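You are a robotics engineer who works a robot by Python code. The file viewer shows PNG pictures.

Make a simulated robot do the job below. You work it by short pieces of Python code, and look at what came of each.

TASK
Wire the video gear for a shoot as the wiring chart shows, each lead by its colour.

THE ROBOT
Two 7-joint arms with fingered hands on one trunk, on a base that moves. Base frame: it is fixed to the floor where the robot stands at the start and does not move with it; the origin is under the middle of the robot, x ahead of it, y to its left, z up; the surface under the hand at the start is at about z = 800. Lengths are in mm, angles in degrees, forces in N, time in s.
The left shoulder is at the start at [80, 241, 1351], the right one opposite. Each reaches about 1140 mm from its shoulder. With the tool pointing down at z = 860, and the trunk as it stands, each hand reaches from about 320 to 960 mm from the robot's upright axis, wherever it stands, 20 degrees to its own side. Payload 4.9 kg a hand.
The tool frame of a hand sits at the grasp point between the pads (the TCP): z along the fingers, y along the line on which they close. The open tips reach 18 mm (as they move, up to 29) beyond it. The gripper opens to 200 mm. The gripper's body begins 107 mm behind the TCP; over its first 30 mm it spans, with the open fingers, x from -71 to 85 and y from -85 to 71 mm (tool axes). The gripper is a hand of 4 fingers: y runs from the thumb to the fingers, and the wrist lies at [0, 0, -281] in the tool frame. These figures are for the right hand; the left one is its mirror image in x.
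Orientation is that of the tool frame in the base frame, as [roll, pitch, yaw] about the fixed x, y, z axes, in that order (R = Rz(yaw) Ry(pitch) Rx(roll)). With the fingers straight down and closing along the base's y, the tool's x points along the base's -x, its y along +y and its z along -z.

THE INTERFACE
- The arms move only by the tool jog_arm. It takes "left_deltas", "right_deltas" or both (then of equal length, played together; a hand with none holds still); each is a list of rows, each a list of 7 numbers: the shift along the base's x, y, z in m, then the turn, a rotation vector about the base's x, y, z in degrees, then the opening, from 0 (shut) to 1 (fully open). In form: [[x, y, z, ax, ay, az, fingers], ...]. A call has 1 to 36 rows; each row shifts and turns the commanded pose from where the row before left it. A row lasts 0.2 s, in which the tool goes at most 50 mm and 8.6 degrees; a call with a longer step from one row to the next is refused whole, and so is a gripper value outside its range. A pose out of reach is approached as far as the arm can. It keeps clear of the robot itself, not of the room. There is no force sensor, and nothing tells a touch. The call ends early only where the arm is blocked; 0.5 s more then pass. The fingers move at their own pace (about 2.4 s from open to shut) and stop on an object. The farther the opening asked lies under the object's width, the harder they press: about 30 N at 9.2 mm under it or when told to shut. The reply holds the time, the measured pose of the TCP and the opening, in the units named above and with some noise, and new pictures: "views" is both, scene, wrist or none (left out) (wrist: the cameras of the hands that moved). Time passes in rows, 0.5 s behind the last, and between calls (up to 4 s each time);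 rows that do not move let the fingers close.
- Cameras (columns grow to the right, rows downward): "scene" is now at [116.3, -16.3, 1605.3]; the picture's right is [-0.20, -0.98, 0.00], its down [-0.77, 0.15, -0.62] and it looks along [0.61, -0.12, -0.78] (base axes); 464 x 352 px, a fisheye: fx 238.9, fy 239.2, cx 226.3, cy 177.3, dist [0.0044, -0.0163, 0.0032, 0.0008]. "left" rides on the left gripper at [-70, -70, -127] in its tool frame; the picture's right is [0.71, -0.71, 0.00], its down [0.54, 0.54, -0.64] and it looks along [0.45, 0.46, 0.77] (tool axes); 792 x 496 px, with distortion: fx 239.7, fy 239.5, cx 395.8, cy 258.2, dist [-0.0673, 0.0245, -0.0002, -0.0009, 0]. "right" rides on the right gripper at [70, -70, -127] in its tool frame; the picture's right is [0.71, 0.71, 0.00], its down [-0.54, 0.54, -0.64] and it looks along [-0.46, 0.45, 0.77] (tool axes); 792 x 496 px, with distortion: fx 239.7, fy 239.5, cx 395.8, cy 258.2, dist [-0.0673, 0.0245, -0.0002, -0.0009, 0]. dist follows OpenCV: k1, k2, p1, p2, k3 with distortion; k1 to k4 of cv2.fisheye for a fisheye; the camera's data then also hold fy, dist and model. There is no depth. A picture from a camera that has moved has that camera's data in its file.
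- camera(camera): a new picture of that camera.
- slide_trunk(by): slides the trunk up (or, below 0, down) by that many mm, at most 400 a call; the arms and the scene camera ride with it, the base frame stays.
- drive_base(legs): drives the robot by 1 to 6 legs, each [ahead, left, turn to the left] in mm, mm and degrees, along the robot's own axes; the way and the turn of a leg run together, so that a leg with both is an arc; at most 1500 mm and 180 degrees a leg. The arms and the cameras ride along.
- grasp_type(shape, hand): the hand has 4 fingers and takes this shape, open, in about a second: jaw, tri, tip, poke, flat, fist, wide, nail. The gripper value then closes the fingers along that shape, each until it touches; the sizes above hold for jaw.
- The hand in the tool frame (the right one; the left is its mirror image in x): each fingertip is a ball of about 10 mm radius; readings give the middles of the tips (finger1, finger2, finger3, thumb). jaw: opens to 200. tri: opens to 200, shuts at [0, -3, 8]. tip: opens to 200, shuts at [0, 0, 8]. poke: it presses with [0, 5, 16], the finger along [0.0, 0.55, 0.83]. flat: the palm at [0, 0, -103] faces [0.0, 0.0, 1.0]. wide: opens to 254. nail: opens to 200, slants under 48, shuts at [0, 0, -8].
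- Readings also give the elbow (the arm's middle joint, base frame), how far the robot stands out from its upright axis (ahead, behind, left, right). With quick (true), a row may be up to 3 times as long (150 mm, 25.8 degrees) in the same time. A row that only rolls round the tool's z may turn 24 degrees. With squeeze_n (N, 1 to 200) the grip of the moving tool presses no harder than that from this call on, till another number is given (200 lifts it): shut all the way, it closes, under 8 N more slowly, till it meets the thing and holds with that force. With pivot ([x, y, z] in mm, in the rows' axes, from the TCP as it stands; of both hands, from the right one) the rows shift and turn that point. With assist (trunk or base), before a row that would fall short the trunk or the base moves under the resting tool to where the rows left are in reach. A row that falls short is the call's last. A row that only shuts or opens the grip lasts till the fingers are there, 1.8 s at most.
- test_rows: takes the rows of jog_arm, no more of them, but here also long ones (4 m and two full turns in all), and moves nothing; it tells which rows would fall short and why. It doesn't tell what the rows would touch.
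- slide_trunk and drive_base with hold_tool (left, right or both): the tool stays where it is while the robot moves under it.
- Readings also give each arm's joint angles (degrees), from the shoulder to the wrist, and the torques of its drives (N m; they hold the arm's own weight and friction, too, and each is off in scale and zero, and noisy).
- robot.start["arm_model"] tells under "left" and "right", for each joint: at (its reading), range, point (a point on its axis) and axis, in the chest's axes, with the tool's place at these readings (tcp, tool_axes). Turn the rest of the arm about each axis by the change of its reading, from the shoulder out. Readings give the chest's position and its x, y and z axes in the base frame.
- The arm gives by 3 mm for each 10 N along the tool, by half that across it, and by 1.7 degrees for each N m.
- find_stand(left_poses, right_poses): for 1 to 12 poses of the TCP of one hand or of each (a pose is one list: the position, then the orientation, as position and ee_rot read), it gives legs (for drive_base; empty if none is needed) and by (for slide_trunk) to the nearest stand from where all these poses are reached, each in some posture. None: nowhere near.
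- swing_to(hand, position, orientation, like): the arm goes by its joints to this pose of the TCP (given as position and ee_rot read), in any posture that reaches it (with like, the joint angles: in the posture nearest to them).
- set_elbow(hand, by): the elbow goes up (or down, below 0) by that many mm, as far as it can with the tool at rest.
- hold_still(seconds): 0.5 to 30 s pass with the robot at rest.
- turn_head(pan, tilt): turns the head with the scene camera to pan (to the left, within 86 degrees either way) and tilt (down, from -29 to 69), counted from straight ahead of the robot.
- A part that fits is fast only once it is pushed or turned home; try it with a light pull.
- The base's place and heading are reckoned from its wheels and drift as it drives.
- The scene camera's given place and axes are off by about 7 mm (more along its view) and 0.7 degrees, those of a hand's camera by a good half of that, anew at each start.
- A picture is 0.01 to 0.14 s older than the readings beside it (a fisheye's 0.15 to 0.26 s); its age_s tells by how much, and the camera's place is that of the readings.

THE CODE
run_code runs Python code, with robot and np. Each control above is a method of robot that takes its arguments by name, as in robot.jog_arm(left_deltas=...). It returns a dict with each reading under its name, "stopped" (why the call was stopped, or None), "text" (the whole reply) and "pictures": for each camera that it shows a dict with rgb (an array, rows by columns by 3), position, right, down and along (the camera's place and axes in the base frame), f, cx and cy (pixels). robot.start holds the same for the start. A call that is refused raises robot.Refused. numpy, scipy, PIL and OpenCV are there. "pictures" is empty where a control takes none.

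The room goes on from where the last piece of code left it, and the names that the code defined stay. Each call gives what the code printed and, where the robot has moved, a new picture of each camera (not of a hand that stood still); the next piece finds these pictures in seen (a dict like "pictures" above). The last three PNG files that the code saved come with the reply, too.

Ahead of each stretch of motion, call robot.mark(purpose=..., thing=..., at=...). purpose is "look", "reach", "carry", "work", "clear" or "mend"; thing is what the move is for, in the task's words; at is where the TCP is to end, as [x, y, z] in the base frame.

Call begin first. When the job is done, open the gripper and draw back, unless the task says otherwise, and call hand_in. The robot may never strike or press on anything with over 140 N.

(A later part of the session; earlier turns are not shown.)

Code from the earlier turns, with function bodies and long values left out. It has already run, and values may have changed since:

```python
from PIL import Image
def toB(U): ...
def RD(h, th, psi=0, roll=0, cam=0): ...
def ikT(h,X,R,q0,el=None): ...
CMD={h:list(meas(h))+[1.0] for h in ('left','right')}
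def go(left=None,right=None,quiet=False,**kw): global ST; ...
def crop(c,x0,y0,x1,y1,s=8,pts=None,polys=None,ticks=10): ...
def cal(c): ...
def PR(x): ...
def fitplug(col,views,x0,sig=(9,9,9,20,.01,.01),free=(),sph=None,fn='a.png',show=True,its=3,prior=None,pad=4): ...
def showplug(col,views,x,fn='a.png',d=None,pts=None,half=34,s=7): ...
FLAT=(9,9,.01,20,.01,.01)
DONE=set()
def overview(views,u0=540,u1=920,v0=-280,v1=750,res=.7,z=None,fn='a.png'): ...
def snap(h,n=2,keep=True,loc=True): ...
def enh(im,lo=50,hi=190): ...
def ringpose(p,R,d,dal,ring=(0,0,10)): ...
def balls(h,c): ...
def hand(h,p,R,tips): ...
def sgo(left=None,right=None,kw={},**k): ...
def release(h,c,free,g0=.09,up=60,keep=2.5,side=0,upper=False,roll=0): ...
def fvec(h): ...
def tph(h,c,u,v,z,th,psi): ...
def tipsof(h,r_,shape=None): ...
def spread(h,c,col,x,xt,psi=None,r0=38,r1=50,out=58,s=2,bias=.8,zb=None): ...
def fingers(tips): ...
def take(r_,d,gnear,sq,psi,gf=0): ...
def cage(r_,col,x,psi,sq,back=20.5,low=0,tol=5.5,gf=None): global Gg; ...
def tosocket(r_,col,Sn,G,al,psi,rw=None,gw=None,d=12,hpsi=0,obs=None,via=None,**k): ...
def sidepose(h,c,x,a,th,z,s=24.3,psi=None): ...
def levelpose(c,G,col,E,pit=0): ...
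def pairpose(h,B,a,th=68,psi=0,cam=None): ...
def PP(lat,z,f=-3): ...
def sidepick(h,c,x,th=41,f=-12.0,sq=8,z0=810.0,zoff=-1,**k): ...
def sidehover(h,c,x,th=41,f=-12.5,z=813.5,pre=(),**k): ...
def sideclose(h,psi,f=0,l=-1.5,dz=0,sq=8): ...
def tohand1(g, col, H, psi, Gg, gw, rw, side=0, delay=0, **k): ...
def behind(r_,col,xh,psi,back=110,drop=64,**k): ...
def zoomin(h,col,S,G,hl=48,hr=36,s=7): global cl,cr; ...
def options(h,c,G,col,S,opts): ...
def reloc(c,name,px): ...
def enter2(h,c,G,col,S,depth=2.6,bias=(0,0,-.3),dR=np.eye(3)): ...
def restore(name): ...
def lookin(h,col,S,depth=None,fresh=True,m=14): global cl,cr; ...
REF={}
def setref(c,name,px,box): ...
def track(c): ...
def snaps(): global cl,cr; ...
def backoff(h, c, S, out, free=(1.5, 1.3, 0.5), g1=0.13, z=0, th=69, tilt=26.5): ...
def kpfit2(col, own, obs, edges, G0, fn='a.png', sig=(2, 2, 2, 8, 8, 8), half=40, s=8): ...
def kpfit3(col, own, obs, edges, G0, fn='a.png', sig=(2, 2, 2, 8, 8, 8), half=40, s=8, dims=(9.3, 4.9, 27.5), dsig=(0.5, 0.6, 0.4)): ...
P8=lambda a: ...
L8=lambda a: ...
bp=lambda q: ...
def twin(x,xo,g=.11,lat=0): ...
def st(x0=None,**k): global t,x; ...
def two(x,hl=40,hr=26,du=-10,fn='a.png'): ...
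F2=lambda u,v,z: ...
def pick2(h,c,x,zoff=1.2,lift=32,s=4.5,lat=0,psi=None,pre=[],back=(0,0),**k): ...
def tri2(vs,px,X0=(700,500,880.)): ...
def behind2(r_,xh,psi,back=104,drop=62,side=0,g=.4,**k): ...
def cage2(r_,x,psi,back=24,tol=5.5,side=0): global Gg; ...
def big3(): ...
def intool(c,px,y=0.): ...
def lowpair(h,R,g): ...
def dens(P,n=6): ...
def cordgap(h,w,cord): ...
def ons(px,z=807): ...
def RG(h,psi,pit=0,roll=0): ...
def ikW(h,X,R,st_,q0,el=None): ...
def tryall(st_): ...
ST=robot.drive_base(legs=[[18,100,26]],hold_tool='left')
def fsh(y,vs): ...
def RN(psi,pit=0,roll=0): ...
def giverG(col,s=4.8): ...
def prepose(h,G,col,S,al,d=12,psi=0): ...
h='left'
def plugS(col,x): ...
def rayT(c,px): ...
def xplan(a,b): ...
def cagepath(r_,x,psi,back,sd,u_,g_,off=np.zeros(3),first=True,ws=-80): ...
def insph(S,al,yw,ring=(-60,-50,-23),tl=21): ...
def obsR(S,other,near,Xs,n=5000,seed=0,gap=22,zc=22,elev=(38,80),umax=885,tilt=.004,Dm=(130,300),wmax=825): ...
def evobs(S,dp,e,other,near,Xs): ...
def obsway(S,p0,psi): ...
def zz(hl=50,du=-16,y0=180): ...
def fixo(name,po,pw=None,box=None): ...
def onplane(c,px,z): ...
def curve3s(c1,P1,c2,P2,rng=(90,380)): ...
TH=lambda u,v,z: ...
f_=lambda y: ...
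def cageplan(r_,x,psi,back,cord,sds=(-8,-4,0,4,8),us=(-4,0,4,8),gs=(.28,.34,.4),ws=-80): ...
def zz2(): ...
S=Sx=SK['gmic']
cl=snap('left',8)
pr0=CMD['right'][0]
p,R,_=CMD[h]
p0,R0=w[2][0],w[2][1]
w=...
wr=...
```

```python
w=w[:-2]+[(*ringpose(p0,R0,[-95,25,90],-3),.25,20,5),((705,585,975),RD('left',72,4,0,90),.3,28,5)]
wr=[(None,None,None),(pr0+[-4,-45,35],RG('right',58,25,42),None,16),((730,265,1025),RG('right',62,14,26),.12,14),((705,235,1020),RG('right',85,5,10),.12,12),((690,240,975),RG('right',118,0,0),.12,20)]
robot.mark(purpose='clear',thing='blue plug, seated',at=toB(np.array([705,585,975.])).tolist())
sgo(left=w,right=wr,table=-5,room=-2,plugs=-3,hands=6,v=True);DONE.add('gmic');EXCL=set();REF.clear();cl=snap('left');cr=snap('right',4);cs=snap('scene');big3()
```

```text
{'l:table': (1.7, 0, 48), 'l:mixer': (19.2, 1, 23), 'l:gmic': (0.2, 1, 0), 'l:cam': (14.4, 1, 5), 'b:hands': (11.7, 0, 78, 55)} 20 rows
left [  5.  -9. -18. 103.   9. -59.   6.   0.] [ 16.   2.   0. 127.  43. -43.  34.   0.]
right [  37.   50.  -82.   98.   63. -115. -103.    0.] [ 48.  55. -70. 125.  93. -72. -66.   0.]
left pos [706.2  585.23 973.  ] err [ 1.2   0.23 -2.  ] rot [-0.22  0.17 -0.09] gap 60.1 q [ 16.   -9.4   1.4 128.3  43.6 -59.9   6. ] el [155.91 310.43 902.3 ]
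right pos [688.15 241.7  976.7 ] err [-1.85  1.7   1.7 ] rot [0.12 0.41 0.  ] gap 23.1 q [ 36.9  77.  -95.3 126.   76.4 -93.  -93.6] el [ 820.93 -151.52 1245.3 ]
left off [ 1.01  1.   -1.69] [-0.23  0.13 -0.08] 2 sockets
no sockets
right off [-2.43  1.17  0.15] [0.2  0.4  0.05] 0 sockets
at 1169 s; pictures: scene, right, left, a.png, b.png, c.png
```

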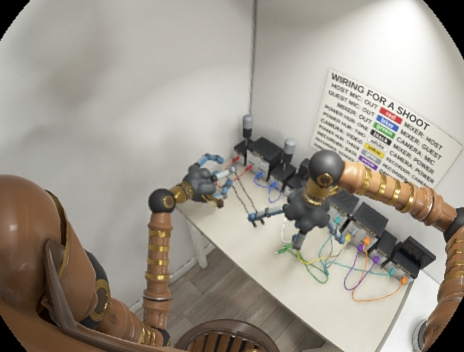

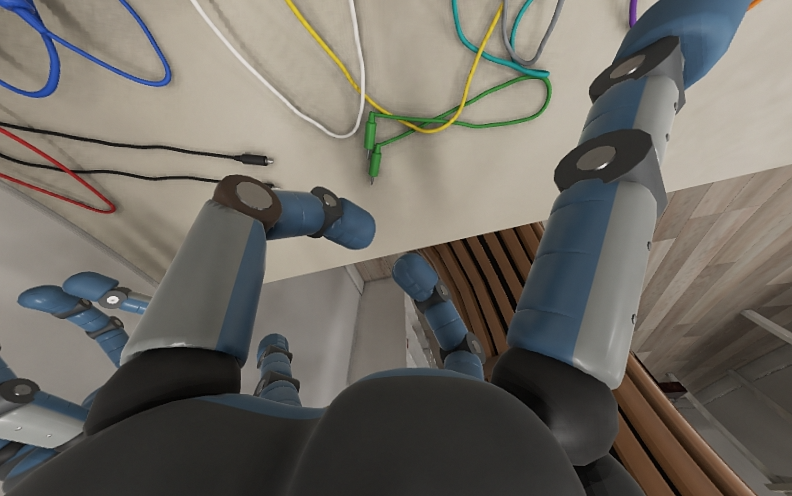

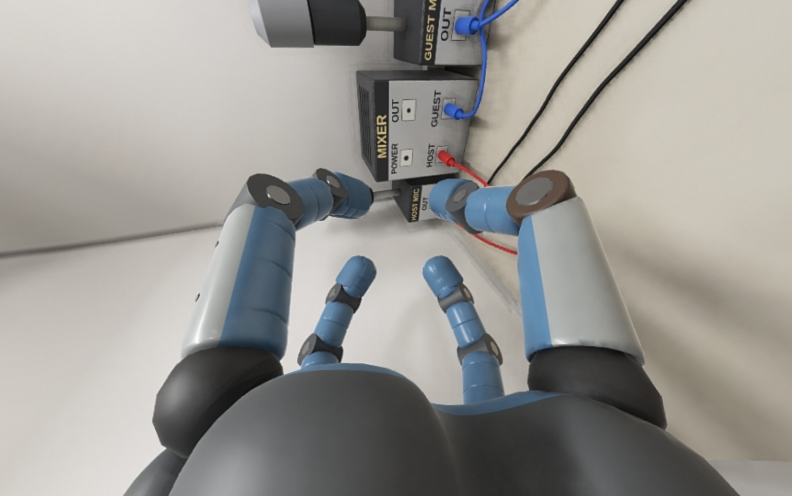

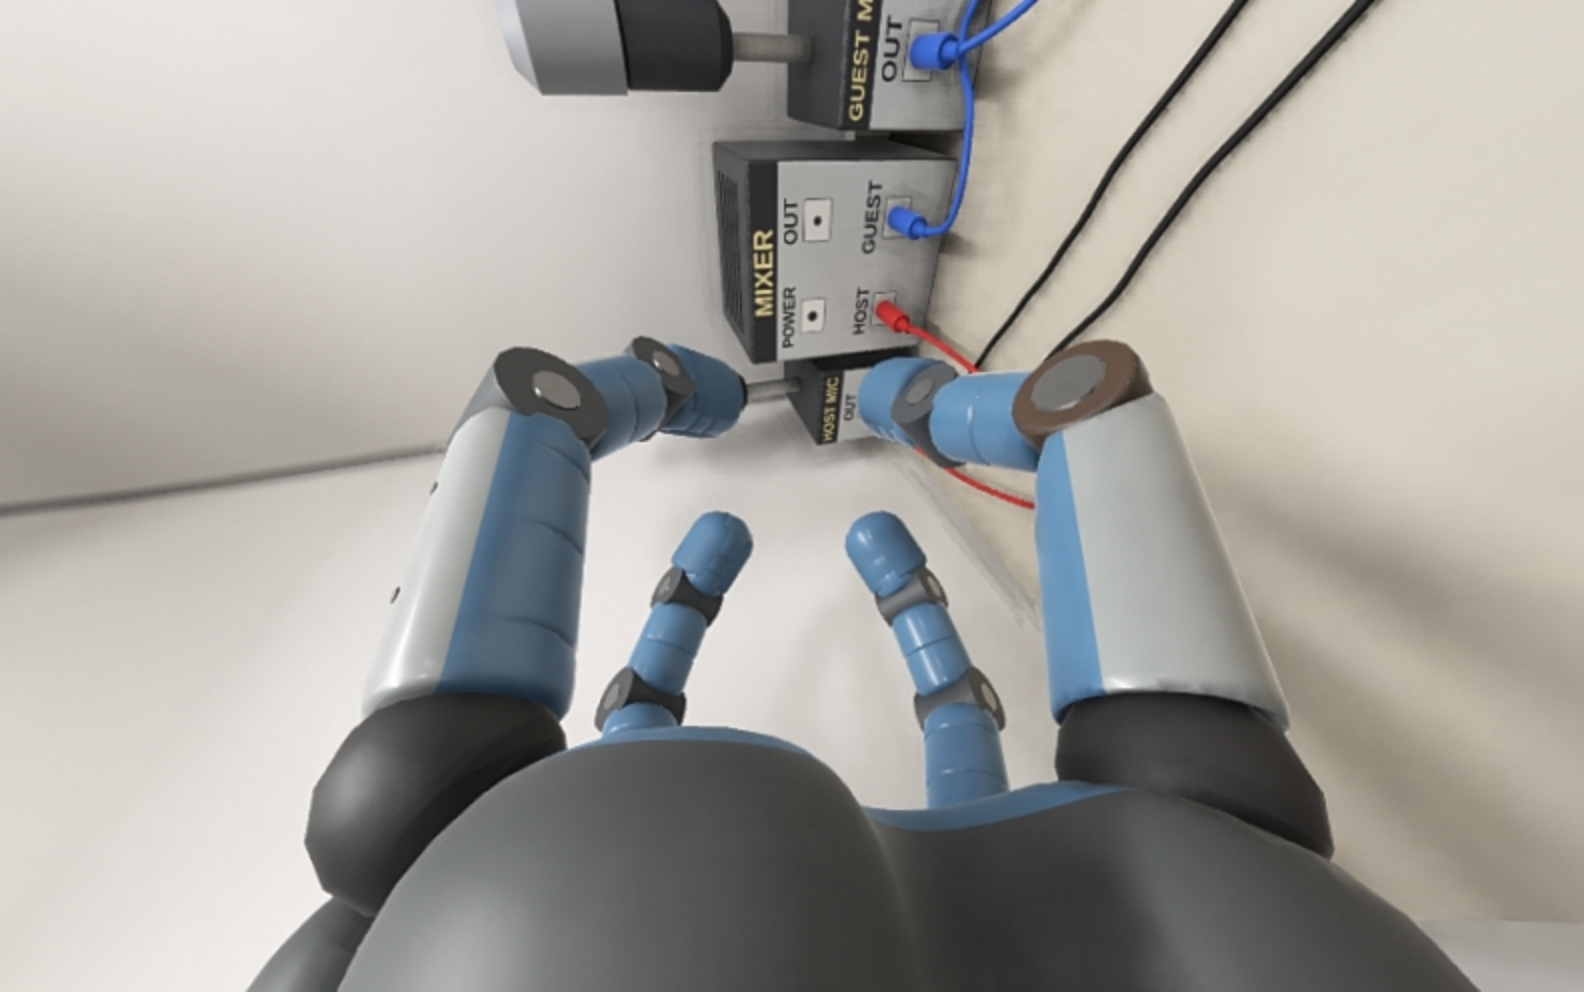

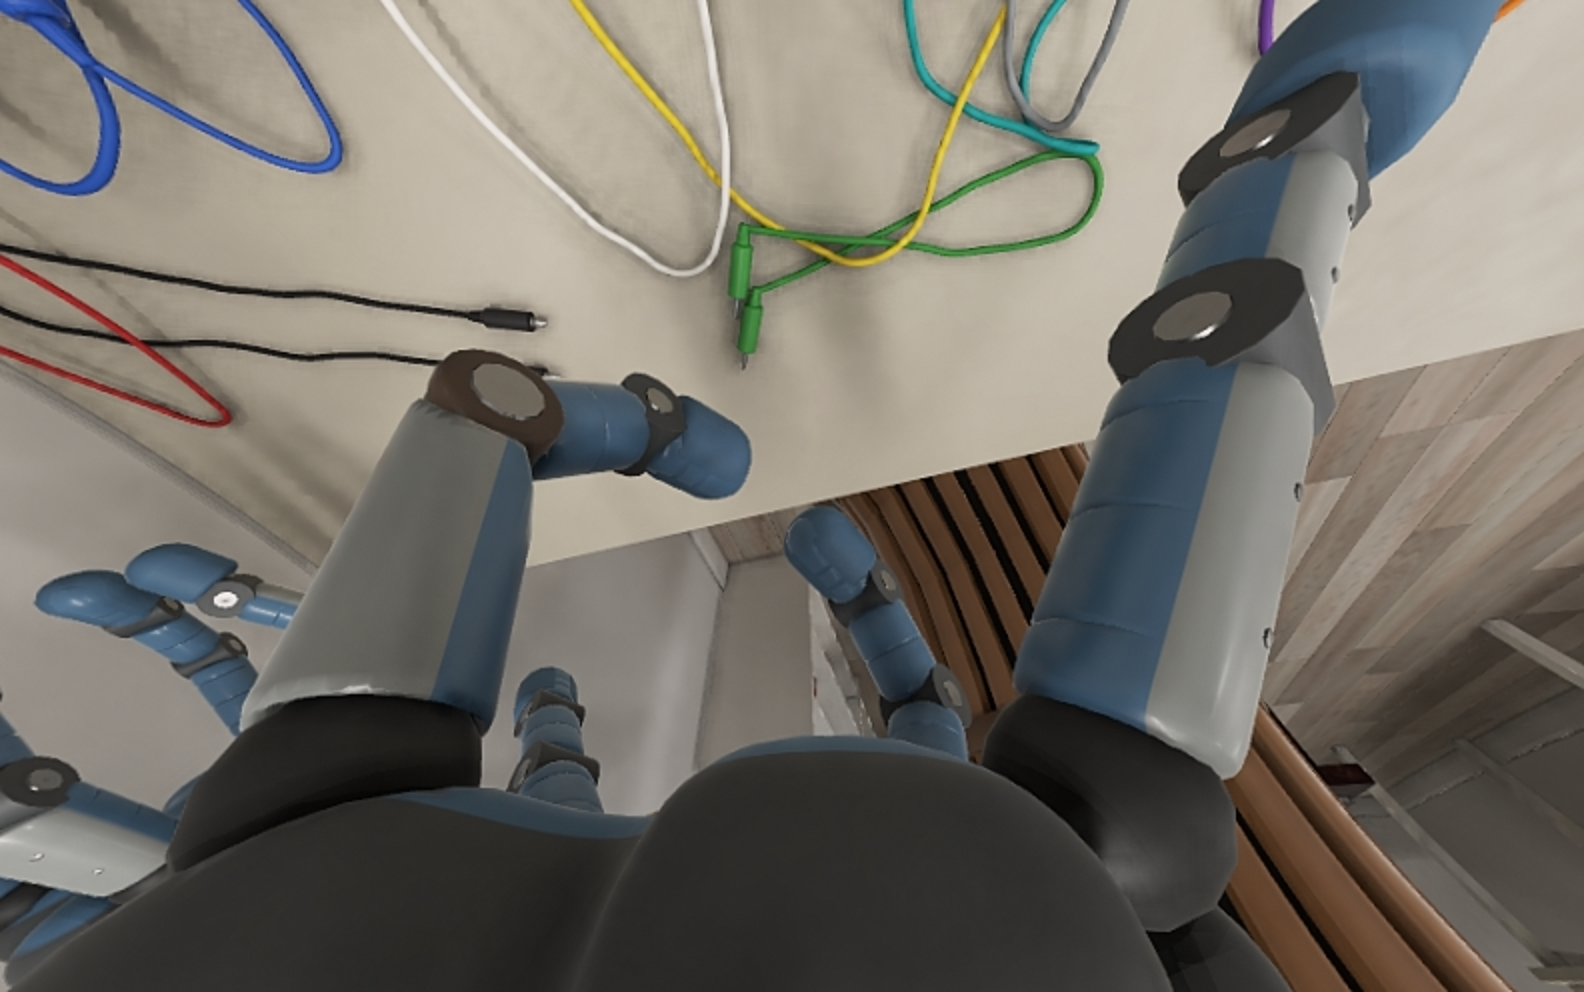

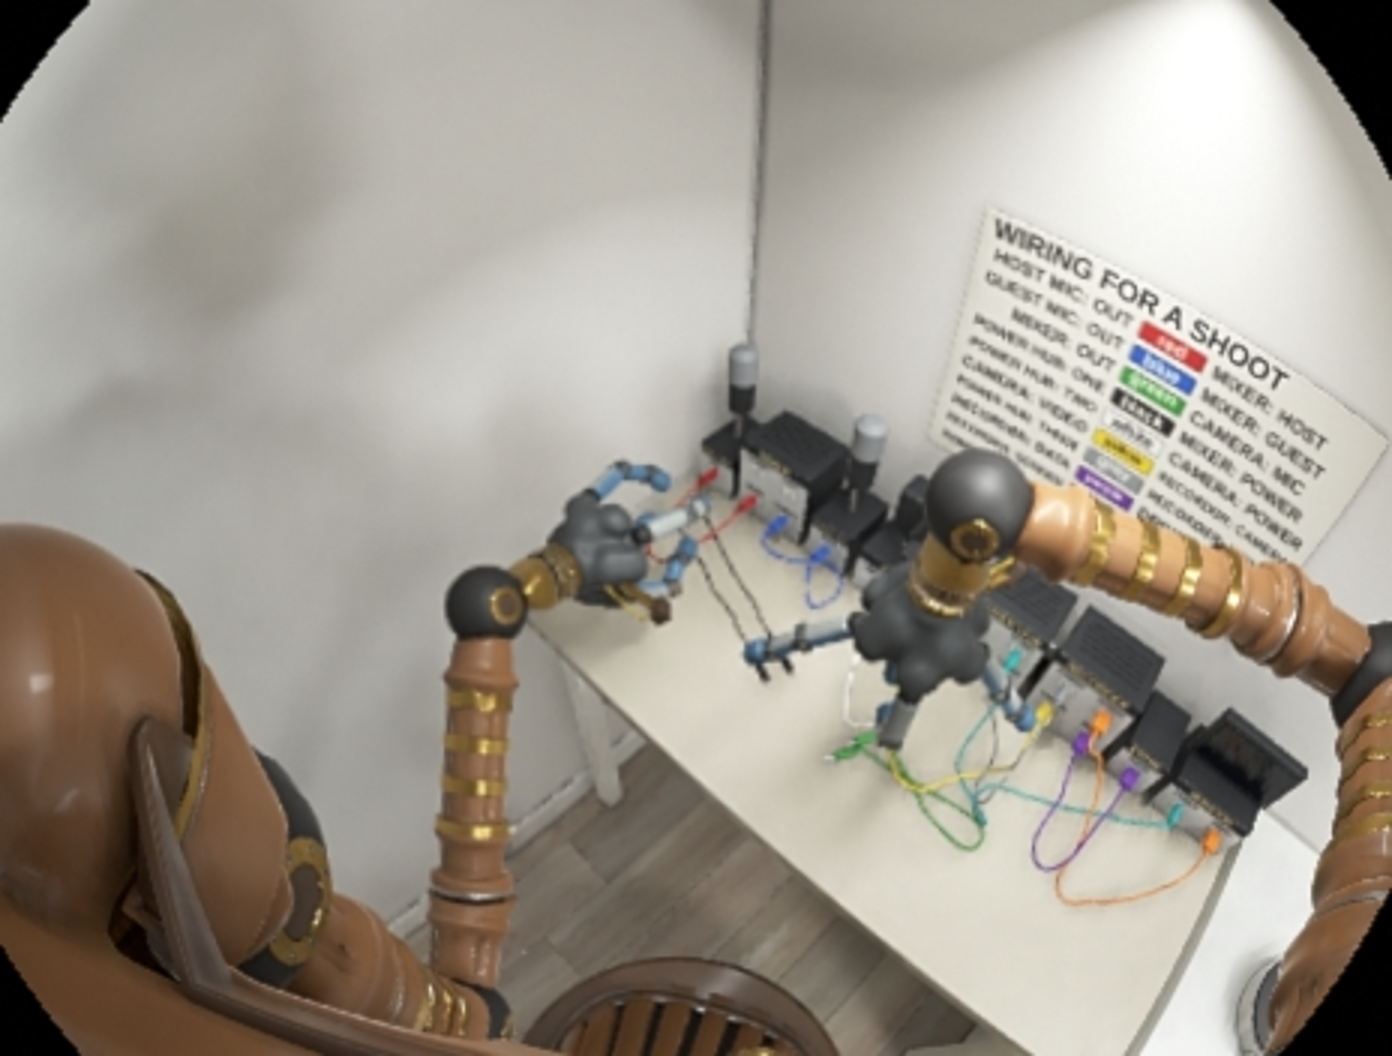

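```python
col='green';cr=snap('right',10)
Image.fromarray(enh(crop(cal(cr),350,85,480,190,11),40,220)).save('a.png')
xo=fitplug(col,[cr],[*onplane(cr,(375,165),807.2),807.2,150,0,0],sig=FLAT,show=False);xi=fitplug(col,[cr],[*onplane(cr,(370.5,136),807.2),807.2,150,0,0],sig=FLAT,show=False);print(xo,xi,(xi[:3]-xo[:3])@PR(xo))
Image.fromarray(np.hstack([showplug(col,[cr],xo,None),showplug(col,[cr],xi,None)])).save('b.png')
overview([cr],u0=560,u1=920,v0=-20,v1=560,res=.4,fn='c.png');
```

```text
no sockets
right off [-2.43  1.17  0.15] [0.2  0.4  0.05] 0 sockets
[690.36 259.69 807.2  150.55   0.    -0.  ] [722.24 253.86 807.2  153.5    0.    -0.  ] [-30.62 -10.6    0.  ]
at 1169 s; pictures: a.png, b.png, c.png
```

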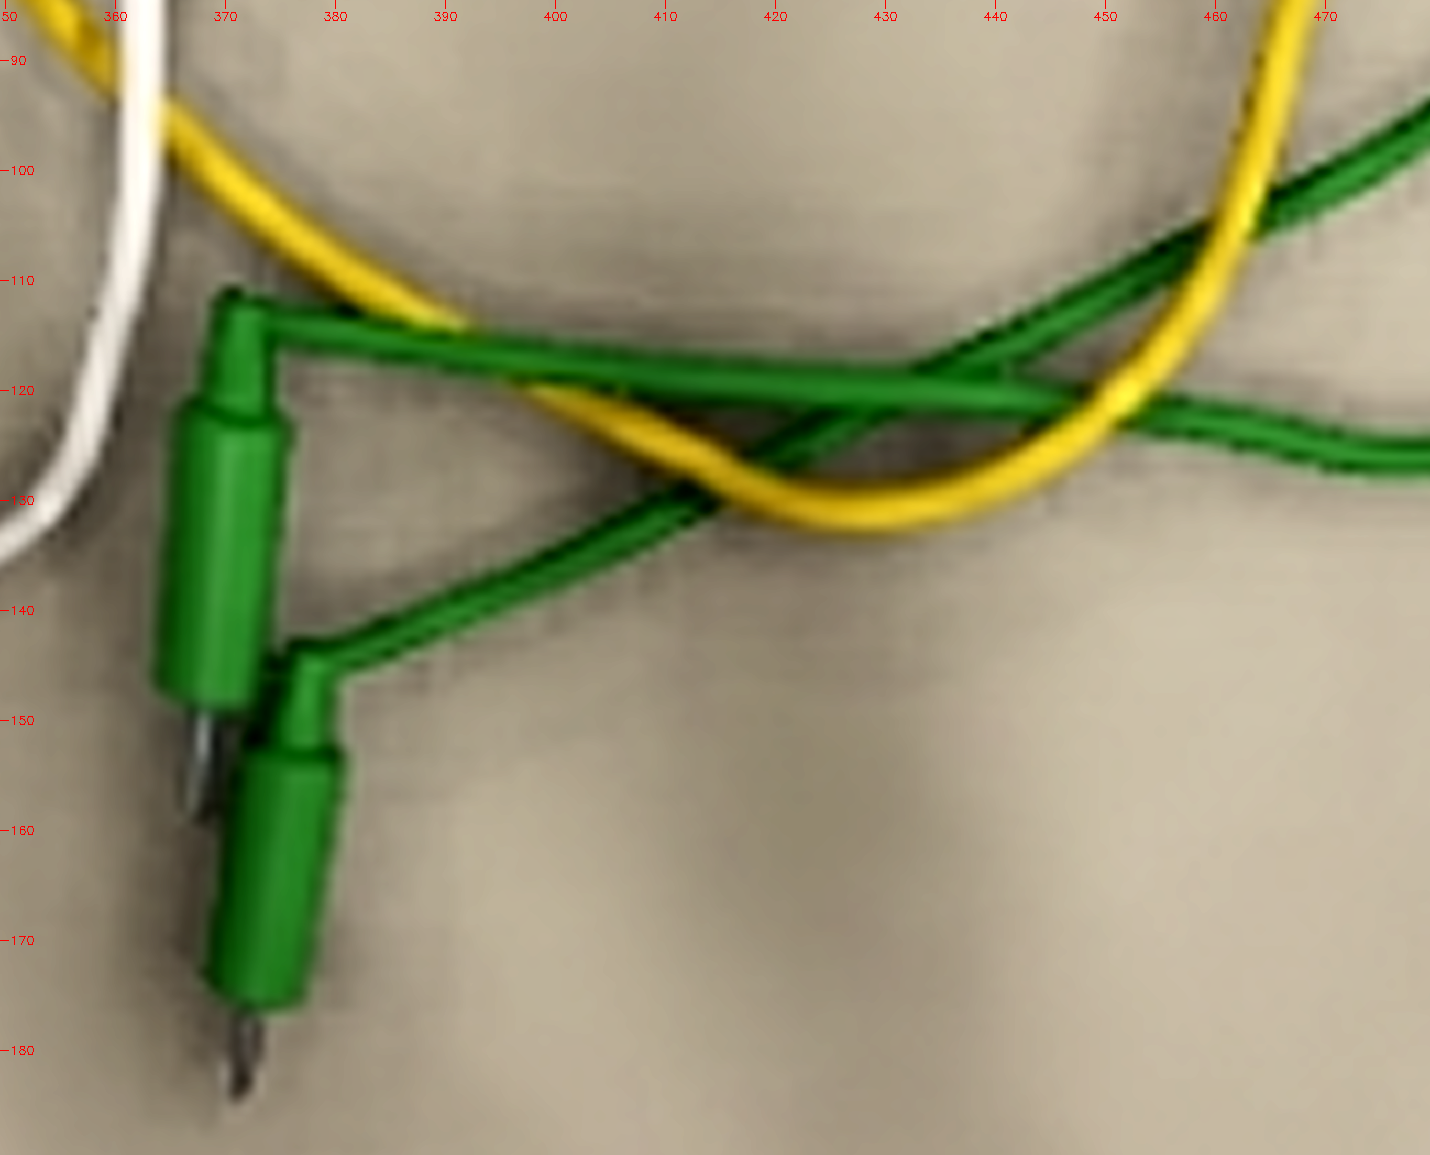

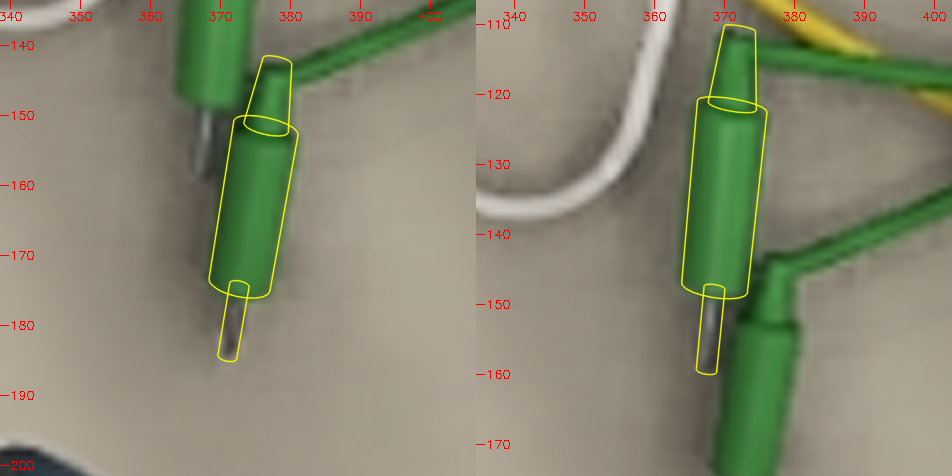

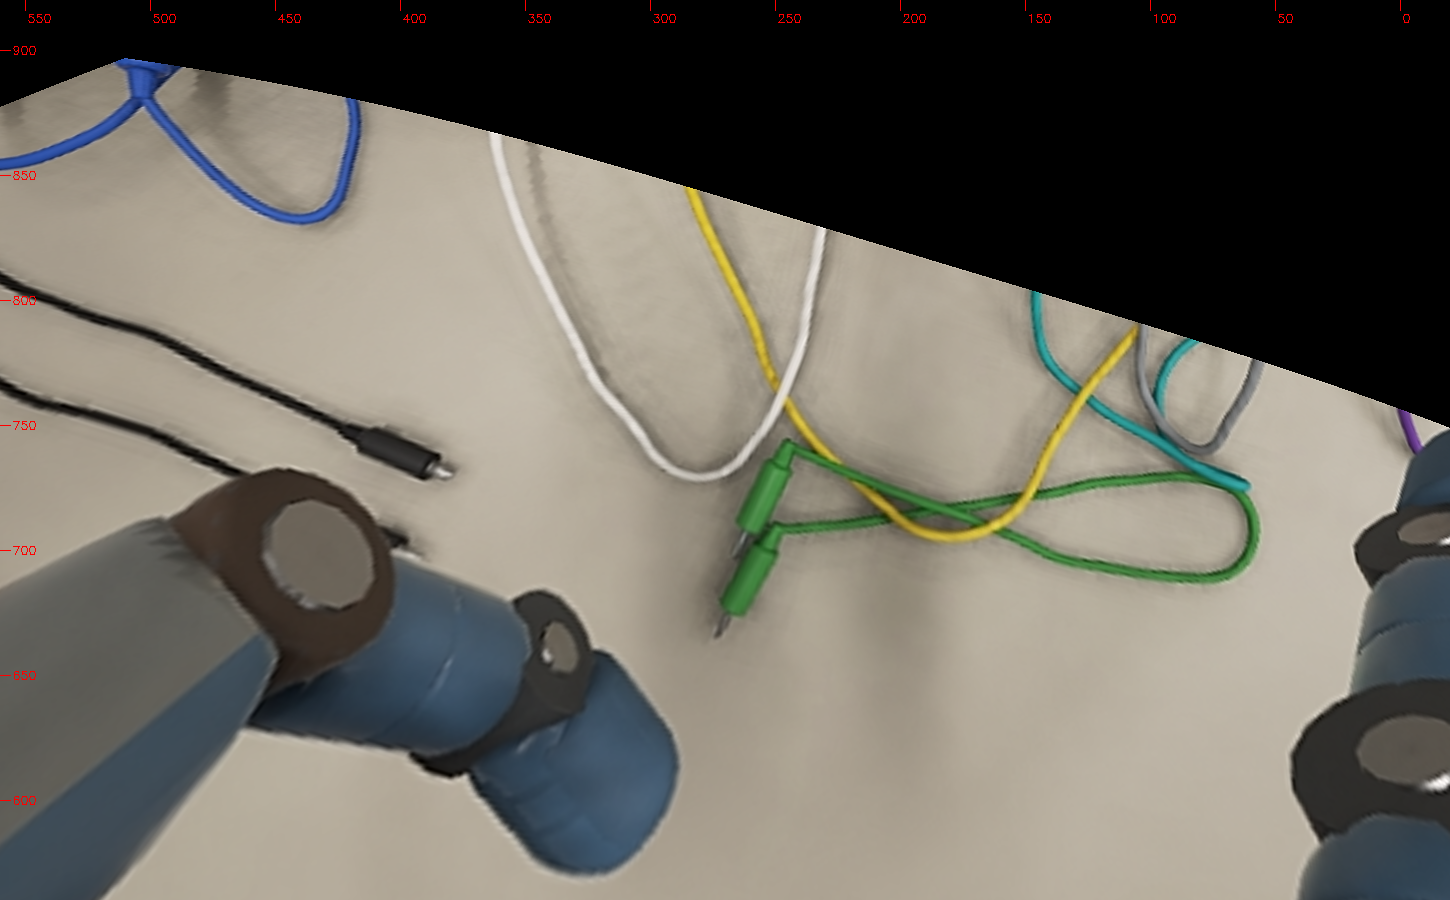

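```python
tr=np.mean([robot.camera(camera='right') and np.array(ST['right_fingertips'])[0]],0);print(tr)
tr=np.array([145.3,0,-12.5]);RF=lambda u,v,z,ps,pt:(np.array([u,v,z])-RN(ps,pt)@tr,RN(ps,pt))
o_=np.array([2.4,-1,.3])
for a in ((707,85,812,68,26),(662,26,812,66,24),(615,-90,812,66,18),(600,-125,812,66,15)):
    p_,R_=RF(*a);q,e,pts=ikT('right',p_,R_,[60,75,-100,130,70,-90,-60]);print(p_.round(),q.round(),round(e,1),hand('right',p_,R_,tipsof('right',22))[[18,23,36,54,59],:3].round().tolist())
p_,R_=RF(707,85,846,68,26)
robot.mark(purpose='reach',thing='green lead, by its loop',at=toB(p_).tolist())
sgo(right=[(p_+[-15,10,45],RN(80,16),.12,20,8),(p_+o_,R_,.12,14,6)],v=True);cr=snap('right',4);print(balls('right',cr),ST['right_fingertips'])
Image.fromarray(cr['rgb']).resize((1584,992),Image.BICUBIC).save('b.png');cs=snap('scene');Image.fromarray(enh(crop(cs,260,200,370,310,9),60,240)).save('c.png')
```

```text
[144.1   0.1 -11.6]
[758. 211. 864.] [  64.   61. -111.  128.   43.  -70.  -62.] 0.0 [[736.0, 216.0, 872.0], [713.0, 222.0, 878.0], [805.0, 327.0, 938.0], [777.0, 200.0, 872.0], [798.0, 188.0, 878.0]]
[718. 152. 860.] [  72.   63. -118.  136.   40.  -71.  -59.] 0.0 [[697.0, 158.0, 867.0], [673.0, 165.0, 874.0], [770.0, 269.0, 929.0], [737.0, 140.0, 867.0], [758.0, 127.0, 874.0]]
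[673.  40. 845.] [  89.   67. -127.  143.   40.  -72.  -67.] 0.0 [[652.0, 46.0, 853.0], [629.0, 54.0, 860.0], [727.0, 163.0, 901.0], [692.0, 29.0, 853.0], [713.0, 17.0, 860.0]]
[658.   6. 838.] [  93.   68. -130.  144.   40.  -74.  -69.] 0.0 [[637.0, 13.0, 845.0], [615.0, 21.0, 853.0], [714.0, 131.0, 886.0], [678.0, -5.0, 845.0], [699.0, -16.0, 853.0]]
{} 10 rows
right [  39.   77. -115.  126.   48.  -90.  -90.    0.] [ 57.  79. -96. 131.  75. -59. -48.   0.]
right pos [759.46 211.54 898.4 ] err [-0.91  1.37 -0.36] rot [ 0.13  0.05 -0.06] gap 23.1 q [  64.9   58.8 -106.3  131.4   44.9  -75.7  -64. ] el [ 703.3  -318.54 1107.8 ]
right off [-1.13  1.52 -1.65] [ 0.15  0.07 -0.04] 1 sockets
[[708.58  87.09 844.1 ]
 [737.28 217.07 904.92]
 [805.99 328.07 973.62]
 [778.29 199.79 903.84]] [[144.1, 0.1, -11.6], [-0.5, 22.4, -8.4], [-146.3, 0.5, -13.5], [0.5, -22.1, -7.8]]
at 1172 s; pictures: scene, right, b.png, c.png
```

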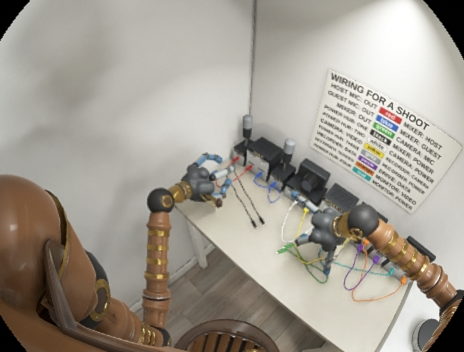

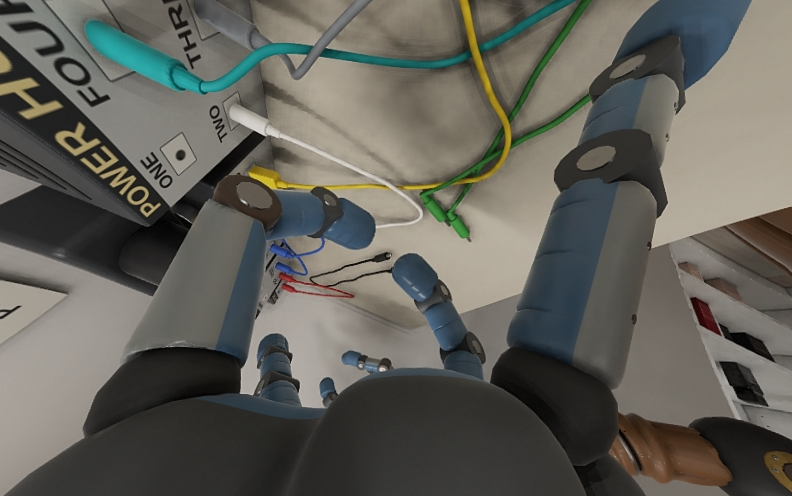

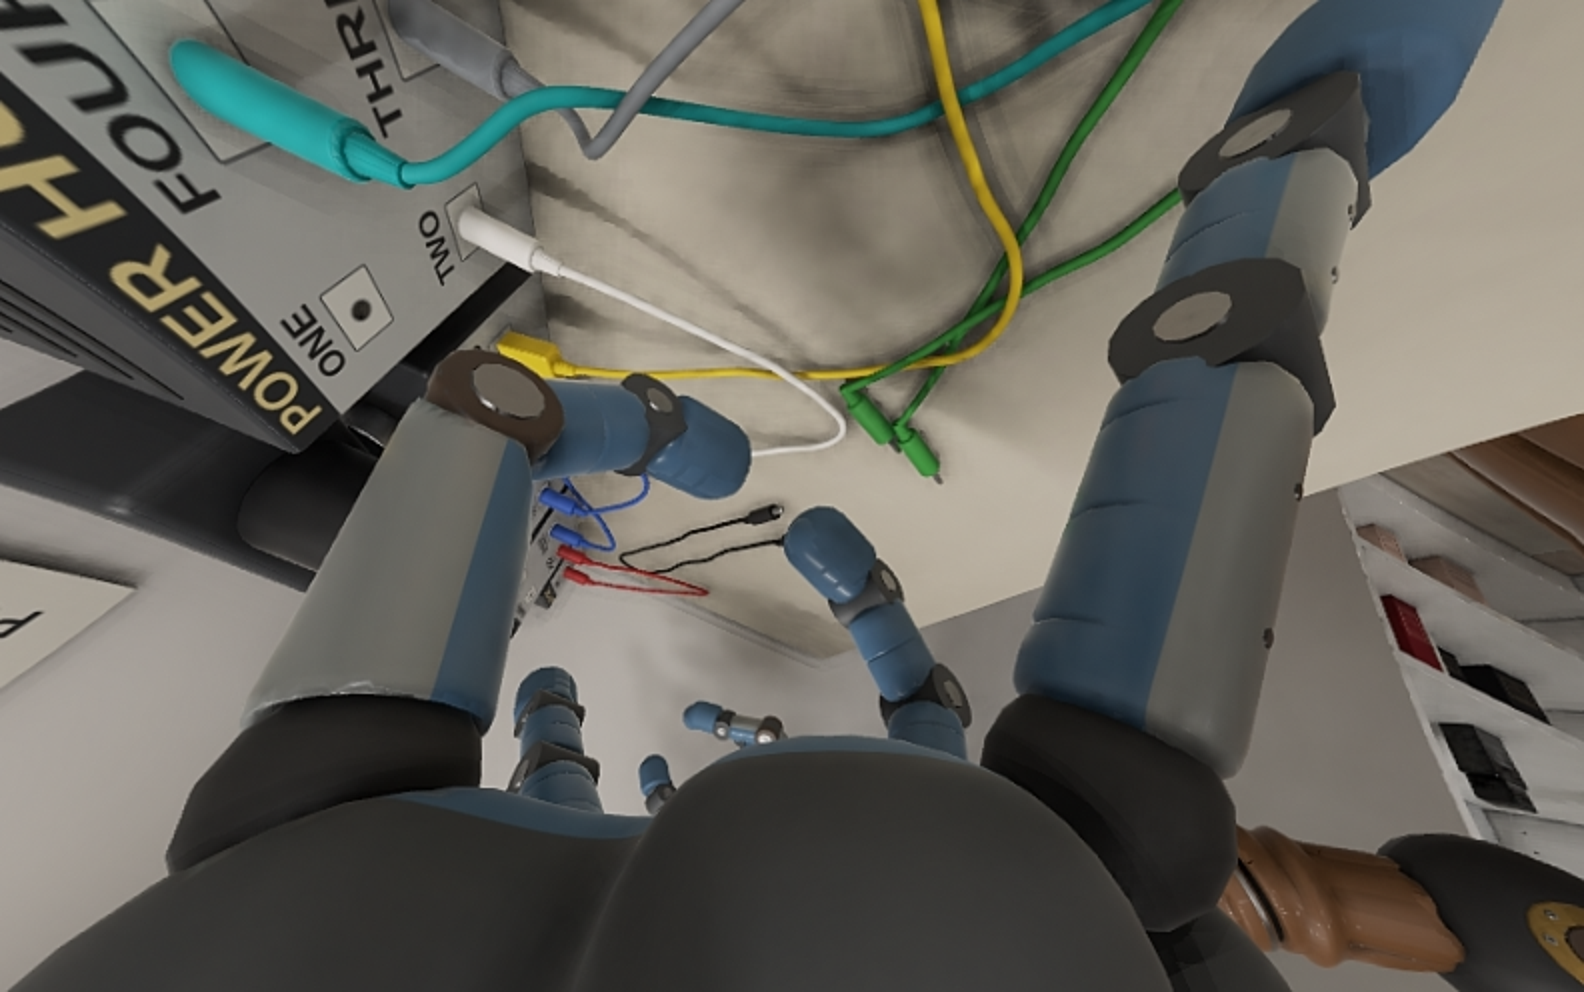

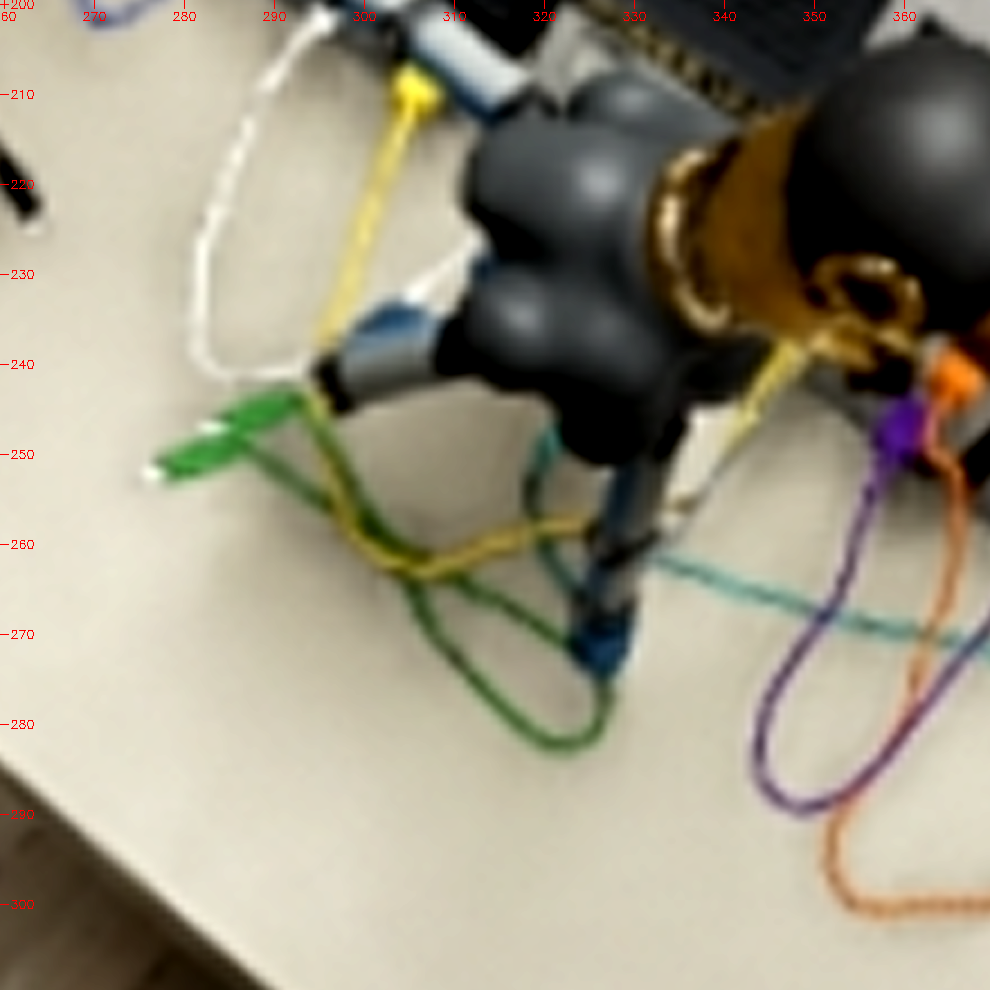

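```python
import inspect, linecache
cr=snap('right',6);print(balls('right',cr).round(1),ST['right_fingertips'],CMD['right'][0],CMD['right'][2])
Image.fromarray(cr['rgb']).resize((1584,992),Image.BICUBIC).save('b.png');cs=snap('scene');Image.fromarray(cs['rgb']).resize((1392,1056),Image.BICUBIC).save('c.png')
overview([cr],u0=560,u1=920,v0=-120,v1=460,res=.45,fn='a.png');
```

```text
right off [-1.13  1.52 -1.65] [ 0.15  0.07 -0.04] 1 sockets
[[708.6  87.1 844.1]
 [737.3 217.1 904.9]
 [806.  328.1 973.6]
 [778.3 199.8 903.8]] [[144.1, 0.1, -11.6], [-0.5, 22.4, -8.4], [-146.3, 0.5, -13.5], [0.5, -22.1, -7.8]] [760.37 210.17 898.76] 0.12
at 1172 s; pictures: b.png, c.png, a.png
```

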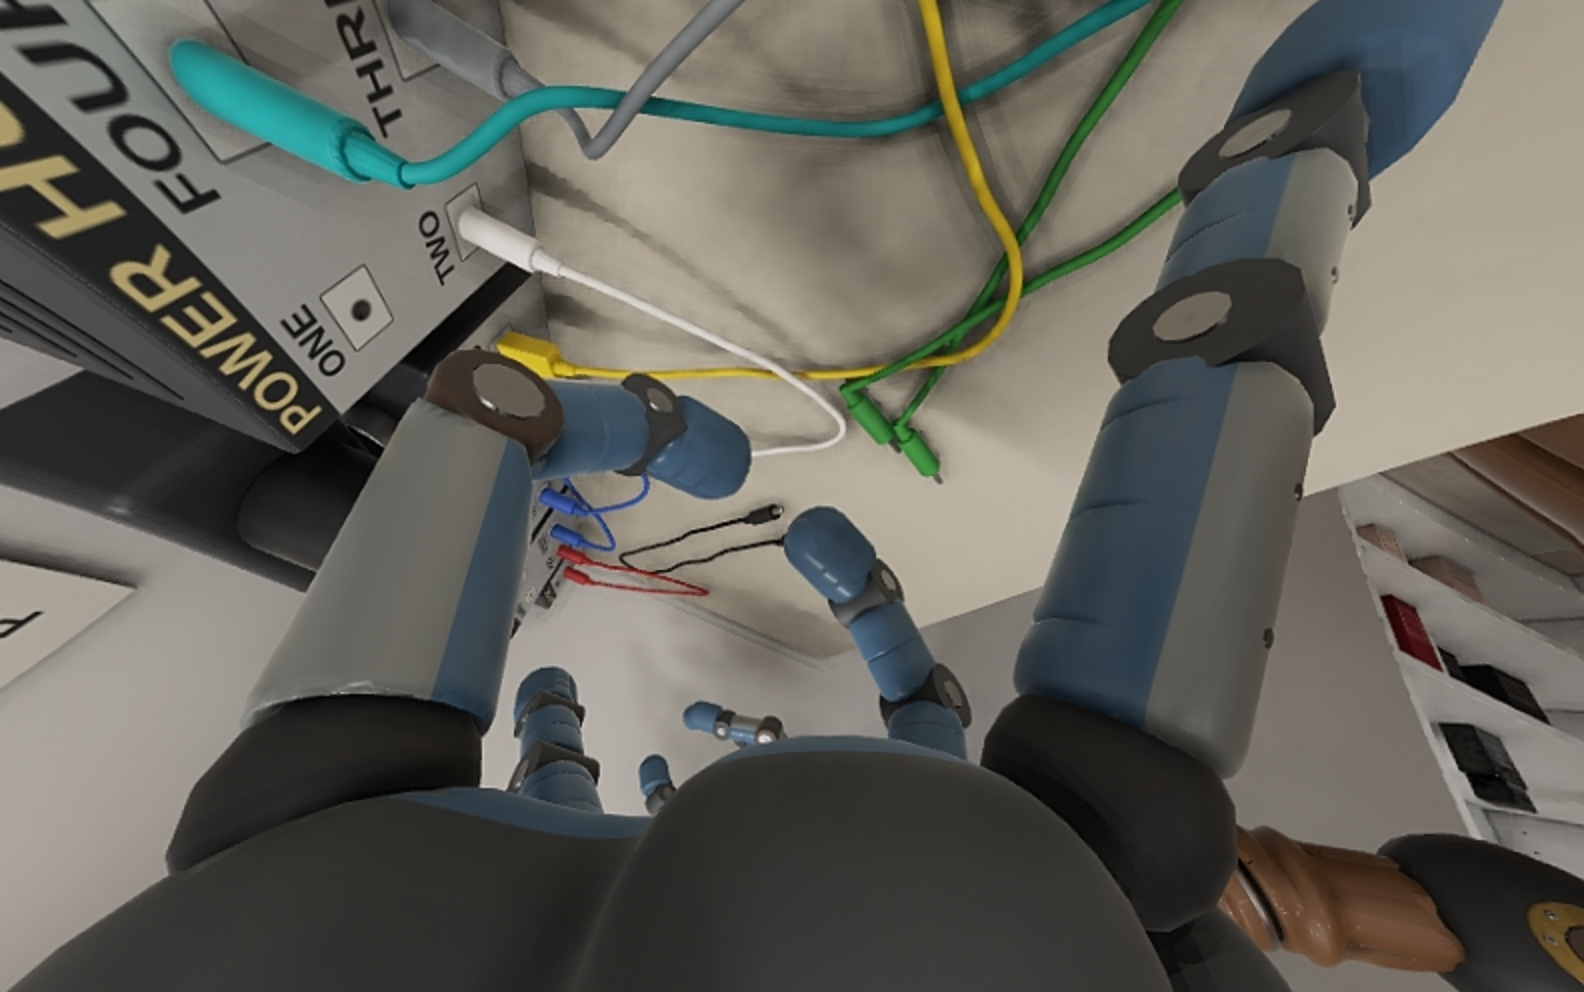

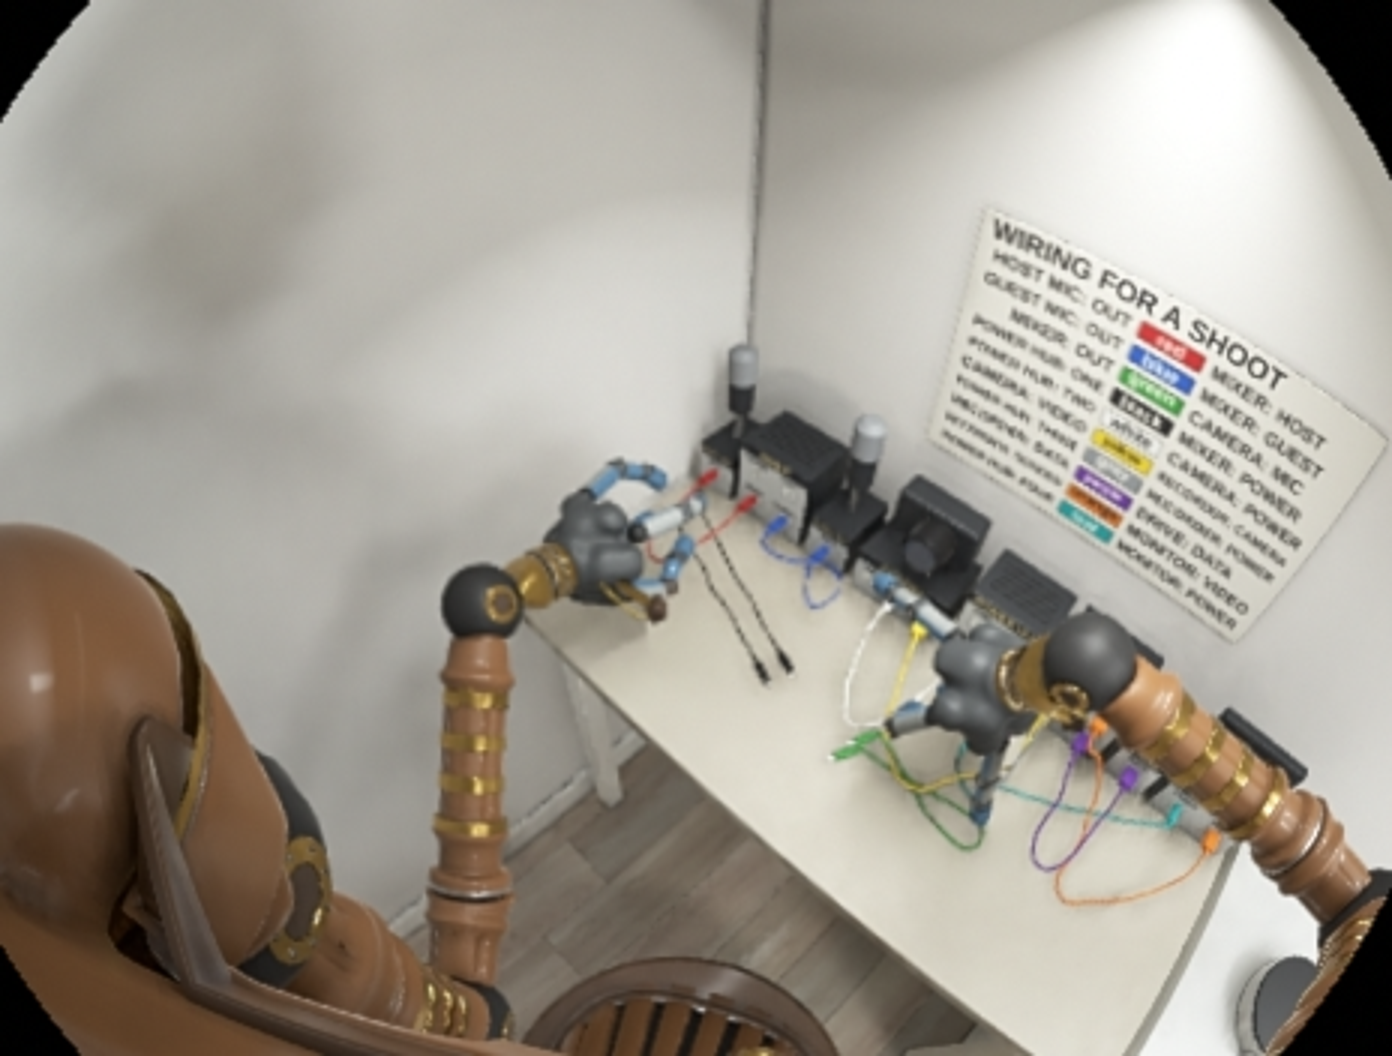

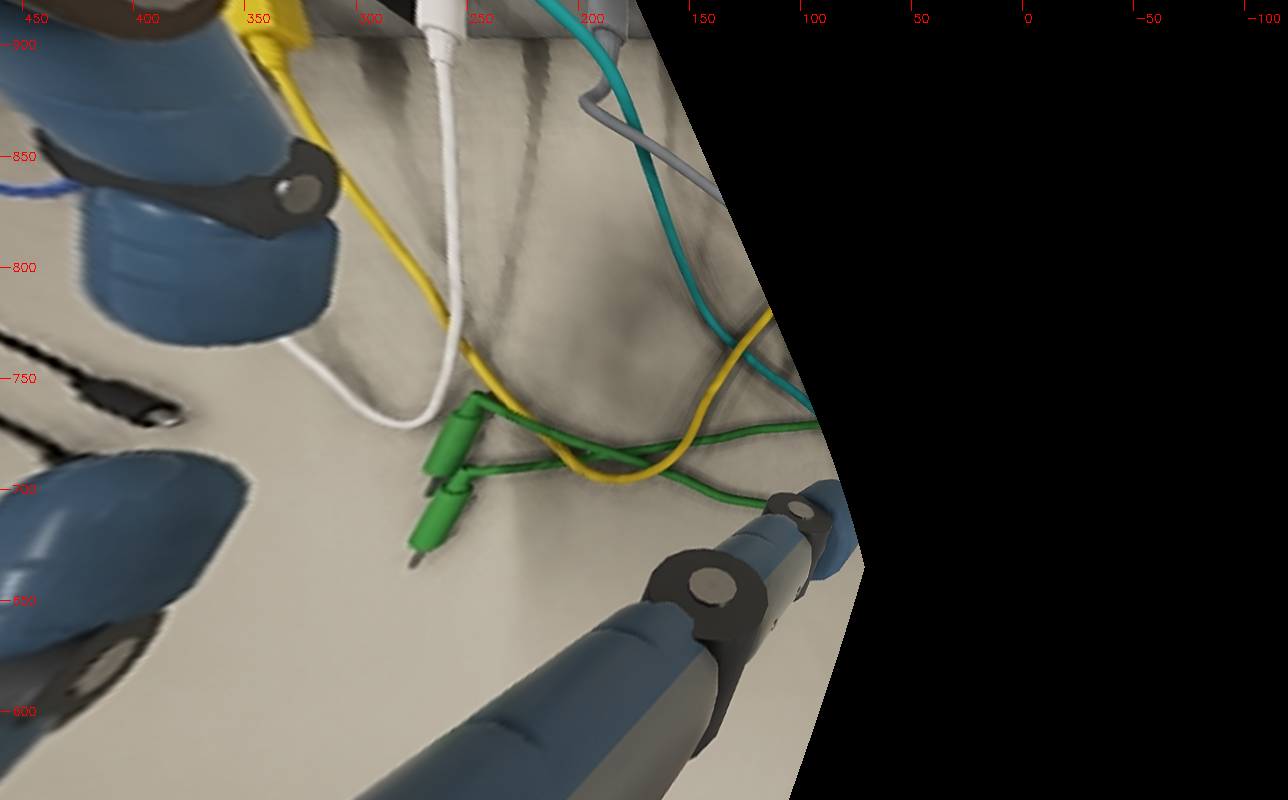

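```python
p0,R0,g0=CMD['right'];T0=np.array(ST['right_joint torques'])
p_=p0+[-1.8,-2.5,-32.6]
robot.mark(purpose='reach',thing='green lead, by its loop',at=toB(p_).tolist())
sgo(right=[(p_+[0,0,8],R0,.12,9,4),(p_,R0,.12,3,4)],table=-3); cr=snap('right',4); print(balls('right',cr).round(1),ST['right_fingertips'])
try: print(fvec('right',T0))
except Exception as e: print(e)
Image.fromarray(cr['rgb']).resize((1584,992),Image.BICUBIC).save('b.png');cs=snap('scene',8);Image.fromarray(enh(crop(cs,260,200,370,310,9),60,240)).save('c.png')
```

```text
{'r:table': (1.3, 5, 0)} 6 rows
right pos [758.69 208.74 866.1 ] err [ 0.11  1.08 -0.06] rot [ 0.09 -0.04 -0.  ] gap 23.1 q [  66.3   57.5 -110.1  129.5   42.   -73.   -65. ] el [ 692.39 -320.75 1096.  ]
right off [-1.01  1.14 -0.77] [ 0.09 -0.06  0.04] 1 sockets
[[707.2  84.1 812.4]
 [735.6 214.2 873.1]
 [804.  325.3 941.9]
 [776.6 196.9 872.2]] [[144.1, 0.1, -11.6], [-0.5, 22.4, -8.4], [-146.3, 0.5, -13.5], [0.5, -22.1, -7.8]]
fvec() takes 1 positional argument but 2 were given
at 1173 s; pictures: scene, right, b.png, c.png
```

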